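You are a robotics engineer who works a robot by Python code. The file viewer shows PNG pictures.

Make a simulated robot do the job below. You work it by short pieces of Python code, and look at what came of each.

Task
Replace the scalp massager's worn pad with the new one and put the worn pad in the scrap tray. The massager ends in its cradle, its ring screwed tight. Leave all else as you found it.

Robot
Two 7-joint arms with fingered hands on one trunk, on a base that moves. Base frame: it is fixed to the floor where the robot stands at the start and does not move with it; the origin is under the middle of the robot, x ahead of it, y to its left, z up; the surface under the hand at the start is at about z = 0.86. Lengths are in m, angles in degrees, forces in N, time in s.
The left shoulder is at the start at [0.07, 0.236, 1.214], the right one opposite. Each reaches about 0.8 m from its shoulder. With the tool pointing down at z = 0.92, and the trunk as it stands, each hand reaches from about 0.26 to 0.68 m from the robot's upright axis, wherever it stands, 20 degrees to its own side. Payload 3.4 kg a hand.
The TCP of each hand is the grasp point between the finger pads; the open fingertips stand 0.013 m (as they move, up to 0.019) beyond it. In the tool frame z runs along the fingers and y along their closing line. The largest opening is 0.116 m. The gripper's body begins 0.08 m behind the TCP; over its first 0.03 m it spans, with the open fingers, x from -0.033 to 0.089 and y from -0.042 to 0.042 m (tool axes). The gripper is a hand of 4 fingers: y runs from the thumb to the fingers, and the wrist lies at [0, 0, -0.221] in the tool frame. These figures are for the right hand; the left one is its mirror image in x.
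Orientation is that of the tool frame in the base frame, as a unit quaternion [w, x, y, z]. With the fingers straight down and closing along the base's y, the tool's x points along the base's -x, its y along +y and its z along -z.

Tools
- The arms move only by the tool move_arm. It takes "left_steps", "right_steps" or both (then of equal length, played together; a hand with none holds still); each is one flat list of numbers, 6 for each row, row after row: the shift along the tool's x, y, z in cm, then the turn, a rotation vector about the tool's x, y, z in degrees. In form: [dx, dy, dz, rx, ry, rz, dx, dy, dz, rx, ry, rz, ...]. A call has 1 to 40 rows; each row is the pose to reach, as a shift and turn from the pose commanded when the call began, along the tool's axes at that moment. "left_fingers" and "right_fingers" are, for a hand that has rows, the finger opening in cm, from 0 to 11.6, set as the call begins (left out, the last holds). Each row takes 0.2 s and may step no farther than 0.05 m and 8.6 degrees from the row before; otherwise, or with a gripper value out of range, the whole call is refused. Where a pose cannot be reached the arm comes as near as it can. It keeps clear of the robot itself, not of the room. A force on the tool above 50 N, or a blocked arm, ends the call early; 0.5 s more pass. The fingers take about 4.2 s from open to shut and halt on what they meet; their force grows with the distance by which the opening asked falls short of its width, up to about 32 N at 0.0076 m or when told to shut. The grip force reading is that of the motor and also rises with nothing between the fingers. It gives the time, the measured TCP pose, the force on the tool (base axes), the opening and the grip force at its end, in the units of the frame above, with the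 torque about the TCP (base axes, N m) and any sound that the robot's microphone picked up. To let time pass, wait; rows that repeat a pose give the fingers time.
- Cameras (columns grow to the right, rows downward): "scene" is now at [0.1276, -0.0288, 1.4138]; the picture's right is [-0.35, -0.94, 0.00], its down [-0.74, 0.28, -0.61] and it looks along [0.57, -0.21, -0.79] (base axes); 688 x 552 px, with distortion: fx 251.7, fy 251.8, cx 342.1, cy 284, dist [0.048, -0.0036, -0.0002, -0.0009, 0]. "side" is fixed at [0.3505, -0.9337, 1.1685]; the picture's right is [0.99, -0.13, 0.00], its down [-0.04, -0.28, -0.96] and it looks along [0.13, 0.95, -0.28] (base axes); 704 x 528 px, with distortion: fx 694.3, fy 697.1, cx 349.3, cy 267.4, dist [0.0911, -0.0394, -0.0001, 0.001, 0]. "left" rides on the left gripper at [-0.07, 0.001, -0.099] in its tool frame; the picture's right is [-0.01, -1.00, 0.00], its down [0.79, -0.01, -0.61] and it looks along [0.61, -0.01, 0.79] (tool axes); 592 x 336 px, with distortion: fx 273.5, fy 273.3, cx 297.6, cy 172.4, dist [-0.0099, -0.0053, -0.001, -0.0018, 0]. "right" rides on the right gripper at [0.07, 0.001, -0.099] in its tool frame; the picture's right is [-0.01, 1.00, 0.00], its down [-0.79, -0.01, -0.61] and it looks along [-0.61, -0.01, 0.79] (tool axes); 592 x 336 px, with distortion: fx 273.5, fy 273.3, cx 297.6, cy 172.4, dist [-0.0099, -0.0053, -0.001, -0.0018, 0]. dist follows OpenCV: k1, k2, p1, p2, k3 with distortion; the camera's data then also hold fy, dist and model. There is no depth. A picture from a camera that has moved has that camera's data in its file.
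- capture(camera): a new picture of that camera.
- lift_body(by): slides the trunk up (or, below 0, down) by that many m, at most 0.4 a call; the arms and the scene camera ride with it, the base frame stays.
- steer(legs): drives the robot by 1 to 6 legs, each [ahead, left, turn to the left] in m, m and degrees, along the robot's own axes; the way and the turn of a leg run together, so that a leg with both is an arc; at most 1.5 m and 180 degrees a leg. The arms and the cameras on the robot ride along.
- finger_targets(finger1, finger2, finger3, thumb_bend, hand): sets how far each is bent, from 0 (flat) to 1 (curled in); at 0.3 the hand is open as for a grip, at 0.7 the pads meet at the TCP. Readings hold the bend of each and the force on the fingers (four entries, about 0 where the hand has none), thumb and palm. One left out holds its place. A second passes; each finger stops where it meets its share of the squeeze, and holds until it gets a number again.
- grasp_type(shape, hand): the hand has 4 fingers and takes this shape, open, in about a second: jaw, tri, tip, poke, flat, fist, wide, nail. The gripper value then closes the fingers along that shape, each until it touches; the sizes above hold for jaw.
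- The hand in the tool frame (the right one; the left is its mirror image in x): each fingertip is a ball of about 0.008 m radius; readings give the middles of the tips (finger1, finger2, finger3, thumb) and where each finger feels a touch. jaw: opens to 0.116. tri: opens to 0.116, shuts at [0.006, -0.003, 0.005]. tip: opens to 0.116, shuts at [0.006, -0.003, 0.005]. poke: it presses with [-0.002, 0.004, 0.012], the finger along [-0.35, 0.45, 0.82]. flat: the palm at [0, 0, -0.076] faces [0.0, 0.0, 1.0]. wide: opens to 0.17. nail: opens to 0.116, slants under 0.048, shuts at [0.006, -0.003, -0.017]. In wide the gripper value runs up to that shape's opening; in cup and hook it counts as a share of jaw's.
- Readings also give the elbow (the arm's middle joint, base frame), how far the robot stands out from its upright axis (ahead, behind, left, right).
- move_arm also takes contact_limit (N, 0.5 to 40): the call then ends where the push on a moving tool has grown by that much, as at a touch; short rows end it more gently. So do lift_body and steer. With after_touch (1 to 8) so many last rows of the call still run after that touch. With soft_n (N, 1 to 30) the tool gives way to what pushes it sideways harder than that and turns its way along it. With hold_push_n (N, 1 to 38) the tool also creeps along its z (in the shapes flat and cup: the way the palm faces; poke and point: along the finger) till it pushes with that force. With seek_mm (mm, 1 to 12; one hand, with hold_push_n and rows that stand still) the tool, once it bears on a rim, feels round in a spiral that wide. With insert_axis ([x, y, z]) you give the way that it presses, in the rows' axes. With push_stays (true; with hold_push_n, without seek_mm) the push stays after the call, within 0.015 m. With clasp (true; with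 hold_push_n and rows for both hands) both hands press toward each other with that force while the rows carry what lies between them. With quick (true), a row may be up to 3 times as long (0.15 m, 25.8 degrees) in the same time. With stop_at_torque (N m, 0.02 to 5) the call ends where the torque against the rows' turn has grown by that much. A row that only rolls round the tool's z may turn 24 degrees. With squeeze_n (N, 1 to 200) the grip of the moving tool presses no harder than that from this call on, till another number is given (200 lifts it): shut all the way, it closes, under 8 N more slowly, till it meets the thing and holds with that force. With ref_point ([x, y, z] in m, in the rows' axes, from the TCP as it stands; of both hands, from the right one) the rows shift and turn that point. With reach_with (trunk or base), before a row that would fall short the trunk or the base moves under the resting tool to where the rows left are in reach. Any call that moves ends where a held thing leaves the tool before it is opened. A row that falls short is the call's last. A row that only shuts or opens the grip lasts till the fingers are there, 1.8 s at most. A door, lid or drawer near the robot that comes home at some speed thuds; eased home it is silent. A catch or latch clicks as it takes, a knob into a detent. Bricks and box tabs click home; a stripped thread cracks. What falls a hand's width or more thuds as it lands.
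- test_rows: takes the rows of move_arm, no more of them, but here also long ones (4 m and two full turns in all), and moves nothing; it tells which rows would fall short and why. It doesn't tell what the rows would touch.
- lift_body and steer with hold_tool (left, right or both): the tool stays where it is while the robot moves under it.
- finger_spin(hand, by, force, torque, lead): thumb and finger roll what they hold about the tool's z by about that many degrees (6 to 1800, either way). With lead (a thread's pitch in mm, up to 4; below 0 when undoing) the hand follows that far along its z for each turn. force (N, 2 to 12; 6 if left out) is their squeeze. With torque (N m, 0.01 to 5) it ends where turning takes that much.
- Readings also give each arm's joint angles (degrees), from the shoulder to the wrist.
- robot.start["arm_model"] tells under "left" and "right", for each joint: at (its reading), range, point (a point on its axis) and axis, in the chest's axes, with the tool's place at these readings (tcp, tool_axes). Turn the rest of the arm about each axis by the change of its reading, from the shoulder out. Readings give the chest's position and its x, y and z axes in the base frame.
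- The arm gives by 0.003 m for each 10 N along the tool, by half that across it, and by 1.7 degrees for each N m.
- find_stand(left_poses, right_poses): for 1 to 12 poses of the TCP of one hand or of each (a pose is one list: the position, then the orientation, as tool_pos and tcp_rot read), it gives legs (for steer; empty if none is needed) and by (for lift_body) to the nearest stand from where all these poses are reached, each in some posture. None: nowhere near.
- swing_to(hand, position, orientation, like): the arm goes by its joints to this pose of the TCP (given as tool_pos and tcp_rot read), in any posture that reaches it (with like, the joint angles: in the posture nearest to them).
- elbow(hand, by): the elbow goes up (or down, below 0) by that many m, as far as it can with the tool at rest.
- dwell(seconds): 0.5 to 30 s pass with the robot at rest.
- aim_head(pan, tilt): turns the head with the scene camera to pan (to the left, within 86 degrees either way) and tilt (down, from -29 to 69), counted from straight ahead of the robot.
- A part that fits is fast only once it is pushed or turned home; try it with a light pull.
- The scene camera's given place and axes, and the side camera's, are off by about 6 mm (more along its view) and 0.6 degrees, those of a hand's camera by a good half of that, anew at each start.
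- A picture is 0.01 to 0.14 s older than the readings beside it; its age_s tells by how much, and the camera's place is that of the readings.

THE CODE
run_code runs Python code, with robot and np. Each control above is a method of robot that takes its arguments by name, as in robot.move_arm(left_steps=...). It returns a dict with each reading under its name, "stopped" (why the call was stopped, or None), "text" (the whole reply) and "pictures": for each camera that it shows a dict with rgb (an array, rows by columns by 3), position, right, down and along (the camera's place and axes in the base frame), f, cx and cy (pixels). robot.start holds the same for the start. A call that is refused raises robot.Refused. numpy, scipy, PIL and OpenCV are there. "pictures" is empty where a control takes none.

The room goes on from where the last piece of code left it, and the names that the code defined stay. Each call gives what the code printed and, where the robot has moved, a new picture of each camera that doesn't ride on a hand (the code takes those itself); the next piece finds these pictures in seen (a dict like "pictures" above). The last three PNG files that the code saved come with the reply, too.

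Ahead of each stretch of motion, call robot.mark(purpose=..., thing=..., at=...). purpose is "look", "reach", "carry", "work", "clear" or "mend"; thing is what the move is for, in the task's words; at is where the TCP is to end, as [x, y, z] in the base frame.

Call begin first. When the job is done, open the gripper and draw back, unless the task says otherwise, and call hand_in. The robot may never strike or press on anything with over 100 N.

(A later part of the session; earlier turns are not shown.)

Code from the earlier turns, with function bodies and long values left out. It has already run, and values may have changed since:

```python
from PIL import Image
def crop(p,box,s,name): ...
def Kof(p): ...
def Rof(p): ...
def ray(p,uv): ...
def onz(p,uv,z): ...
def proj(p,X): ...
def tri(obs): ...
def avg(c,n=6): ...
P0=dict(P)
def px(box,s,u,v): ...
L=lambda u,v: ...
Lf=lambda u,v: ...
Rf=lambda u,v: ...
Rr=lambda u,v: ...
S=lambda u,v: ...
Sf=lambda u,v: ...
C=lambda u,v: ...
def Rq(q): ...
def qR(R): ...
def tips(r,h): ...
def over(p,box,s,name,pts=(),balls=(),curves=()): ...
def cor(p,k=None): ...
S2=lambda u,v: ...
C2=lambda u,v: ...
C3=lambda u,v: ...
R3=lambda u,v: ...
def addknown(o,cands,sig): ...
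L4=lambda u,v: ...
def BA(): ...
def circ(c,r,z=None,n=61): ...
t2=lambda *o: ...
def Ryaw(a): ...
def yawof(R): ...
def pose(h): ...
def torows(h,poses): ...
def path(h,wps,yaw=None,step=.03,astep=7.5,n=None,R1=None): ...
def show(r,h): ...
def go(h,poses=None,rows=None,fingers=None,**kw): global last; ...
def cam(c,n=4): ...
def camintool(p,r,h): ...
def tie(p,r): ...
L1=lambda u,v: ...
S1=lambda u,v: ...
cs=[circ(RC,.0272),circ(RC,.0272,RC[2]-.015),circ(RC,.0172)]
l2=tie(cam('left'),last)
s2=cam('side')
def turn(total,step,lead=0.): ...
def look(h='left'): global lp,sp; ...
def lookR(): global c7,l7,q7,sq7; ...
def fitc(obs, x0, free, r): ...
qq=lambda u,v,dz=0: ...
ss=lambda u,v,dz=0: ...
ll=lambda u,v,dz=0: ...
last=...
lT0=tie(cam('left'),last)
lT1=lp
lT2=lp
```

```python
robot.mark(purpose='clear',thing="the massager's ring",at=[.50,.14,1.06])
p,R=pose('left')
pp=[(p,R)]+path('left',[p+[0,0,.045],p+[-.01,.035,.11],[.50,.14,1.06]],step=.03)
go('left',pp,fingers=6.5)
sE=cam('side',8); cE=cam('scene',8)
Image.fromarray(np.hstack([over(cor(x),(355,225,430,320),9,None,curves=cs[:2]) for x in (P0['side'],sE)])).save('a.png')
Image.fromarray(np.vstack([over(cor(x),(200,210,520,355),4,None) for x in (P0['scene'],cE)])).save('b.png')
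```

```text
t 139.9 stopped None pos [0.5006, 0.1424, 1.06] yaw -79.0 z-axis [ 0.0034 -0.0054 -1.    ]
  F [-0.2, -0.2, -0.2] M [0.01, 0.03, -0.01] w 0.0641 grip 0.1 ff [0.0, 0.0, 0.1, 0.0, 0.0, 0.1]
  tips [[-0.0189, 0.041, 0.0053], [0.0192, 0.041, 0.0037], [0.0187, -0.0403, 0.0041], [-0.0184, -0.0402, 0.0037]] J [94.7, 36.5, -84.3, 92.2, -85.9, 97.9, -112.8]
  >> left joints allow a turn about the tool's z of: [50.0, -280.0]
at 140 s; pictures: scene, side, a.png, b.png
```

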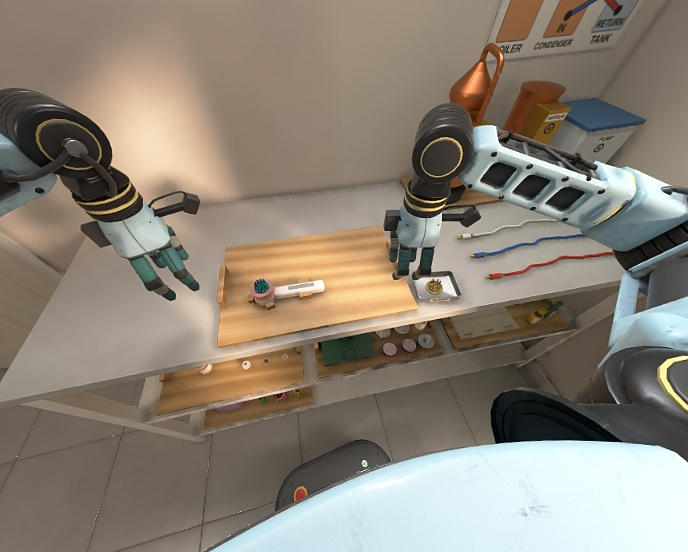

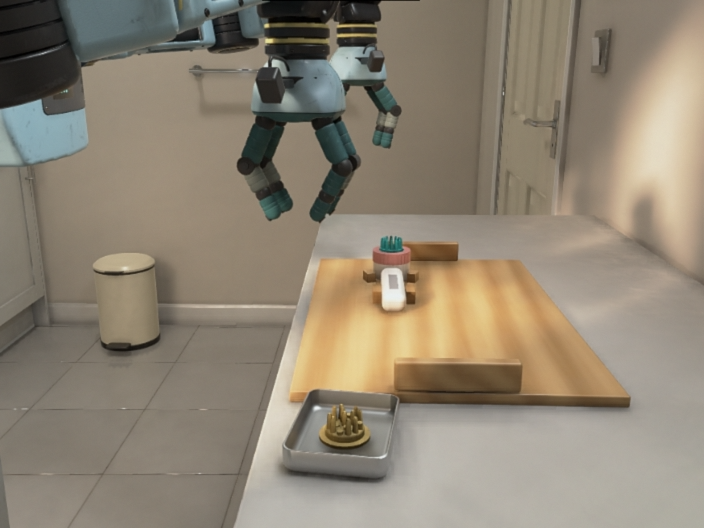

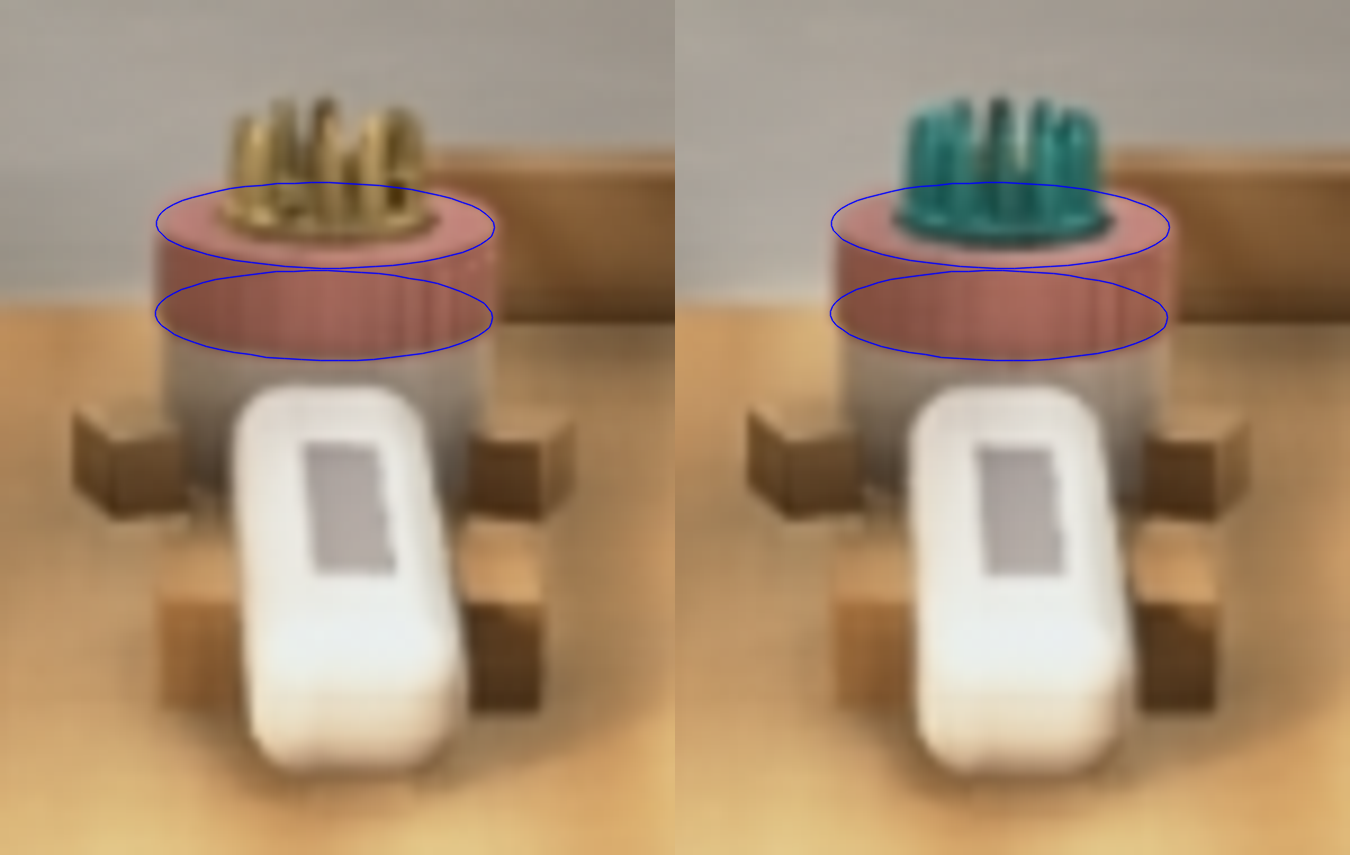

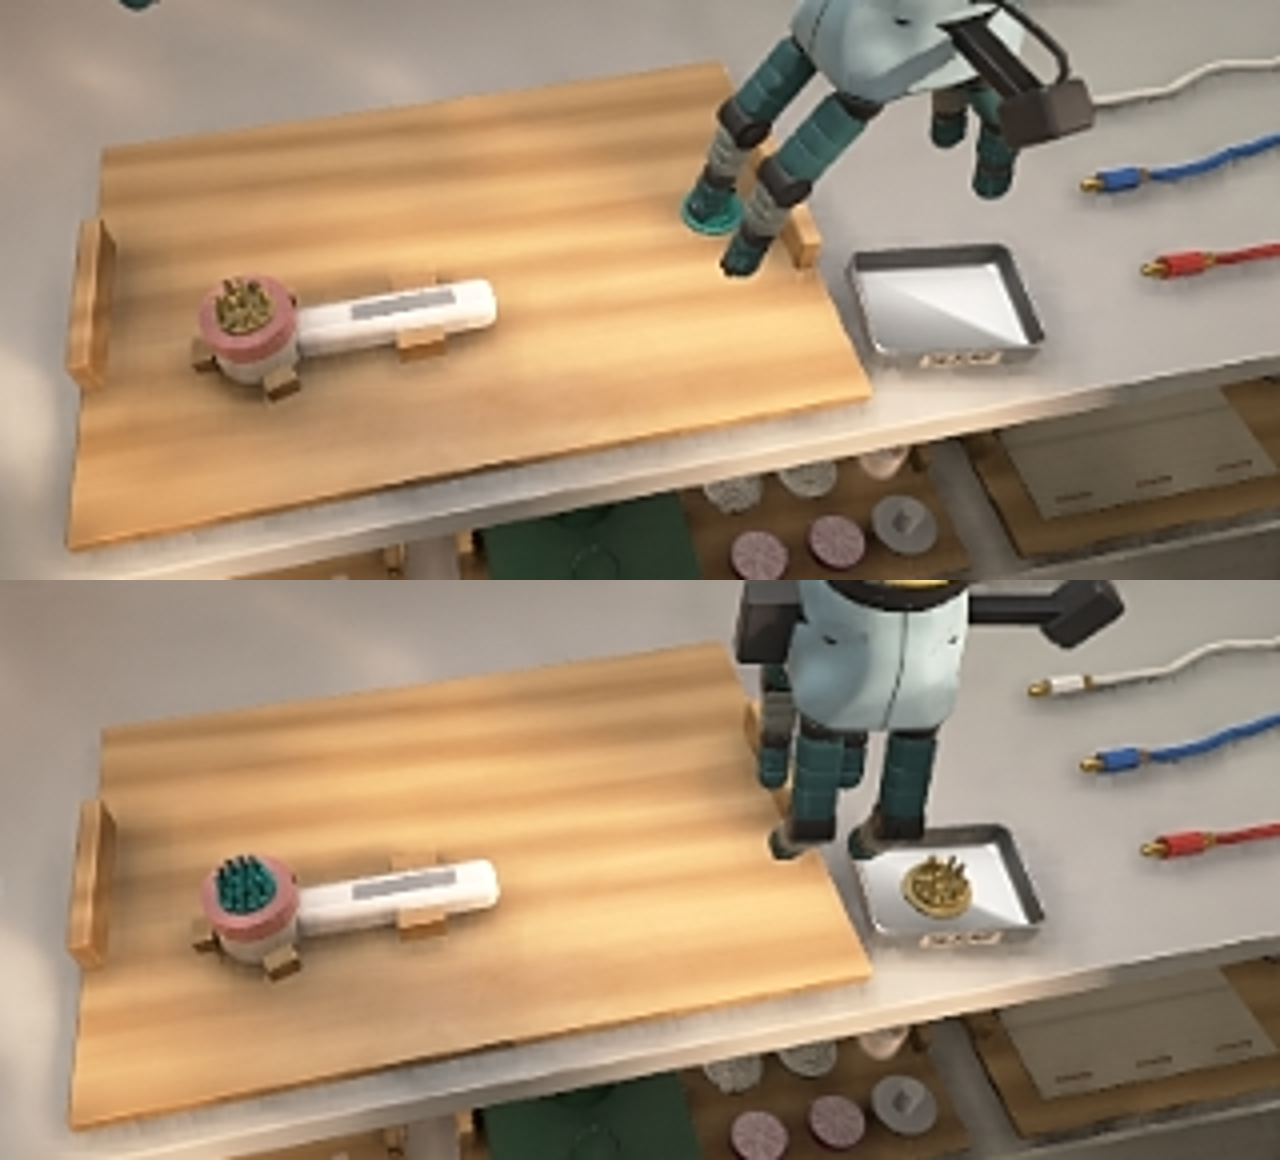

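Request:
hand_in()

```text
Handed in.
```

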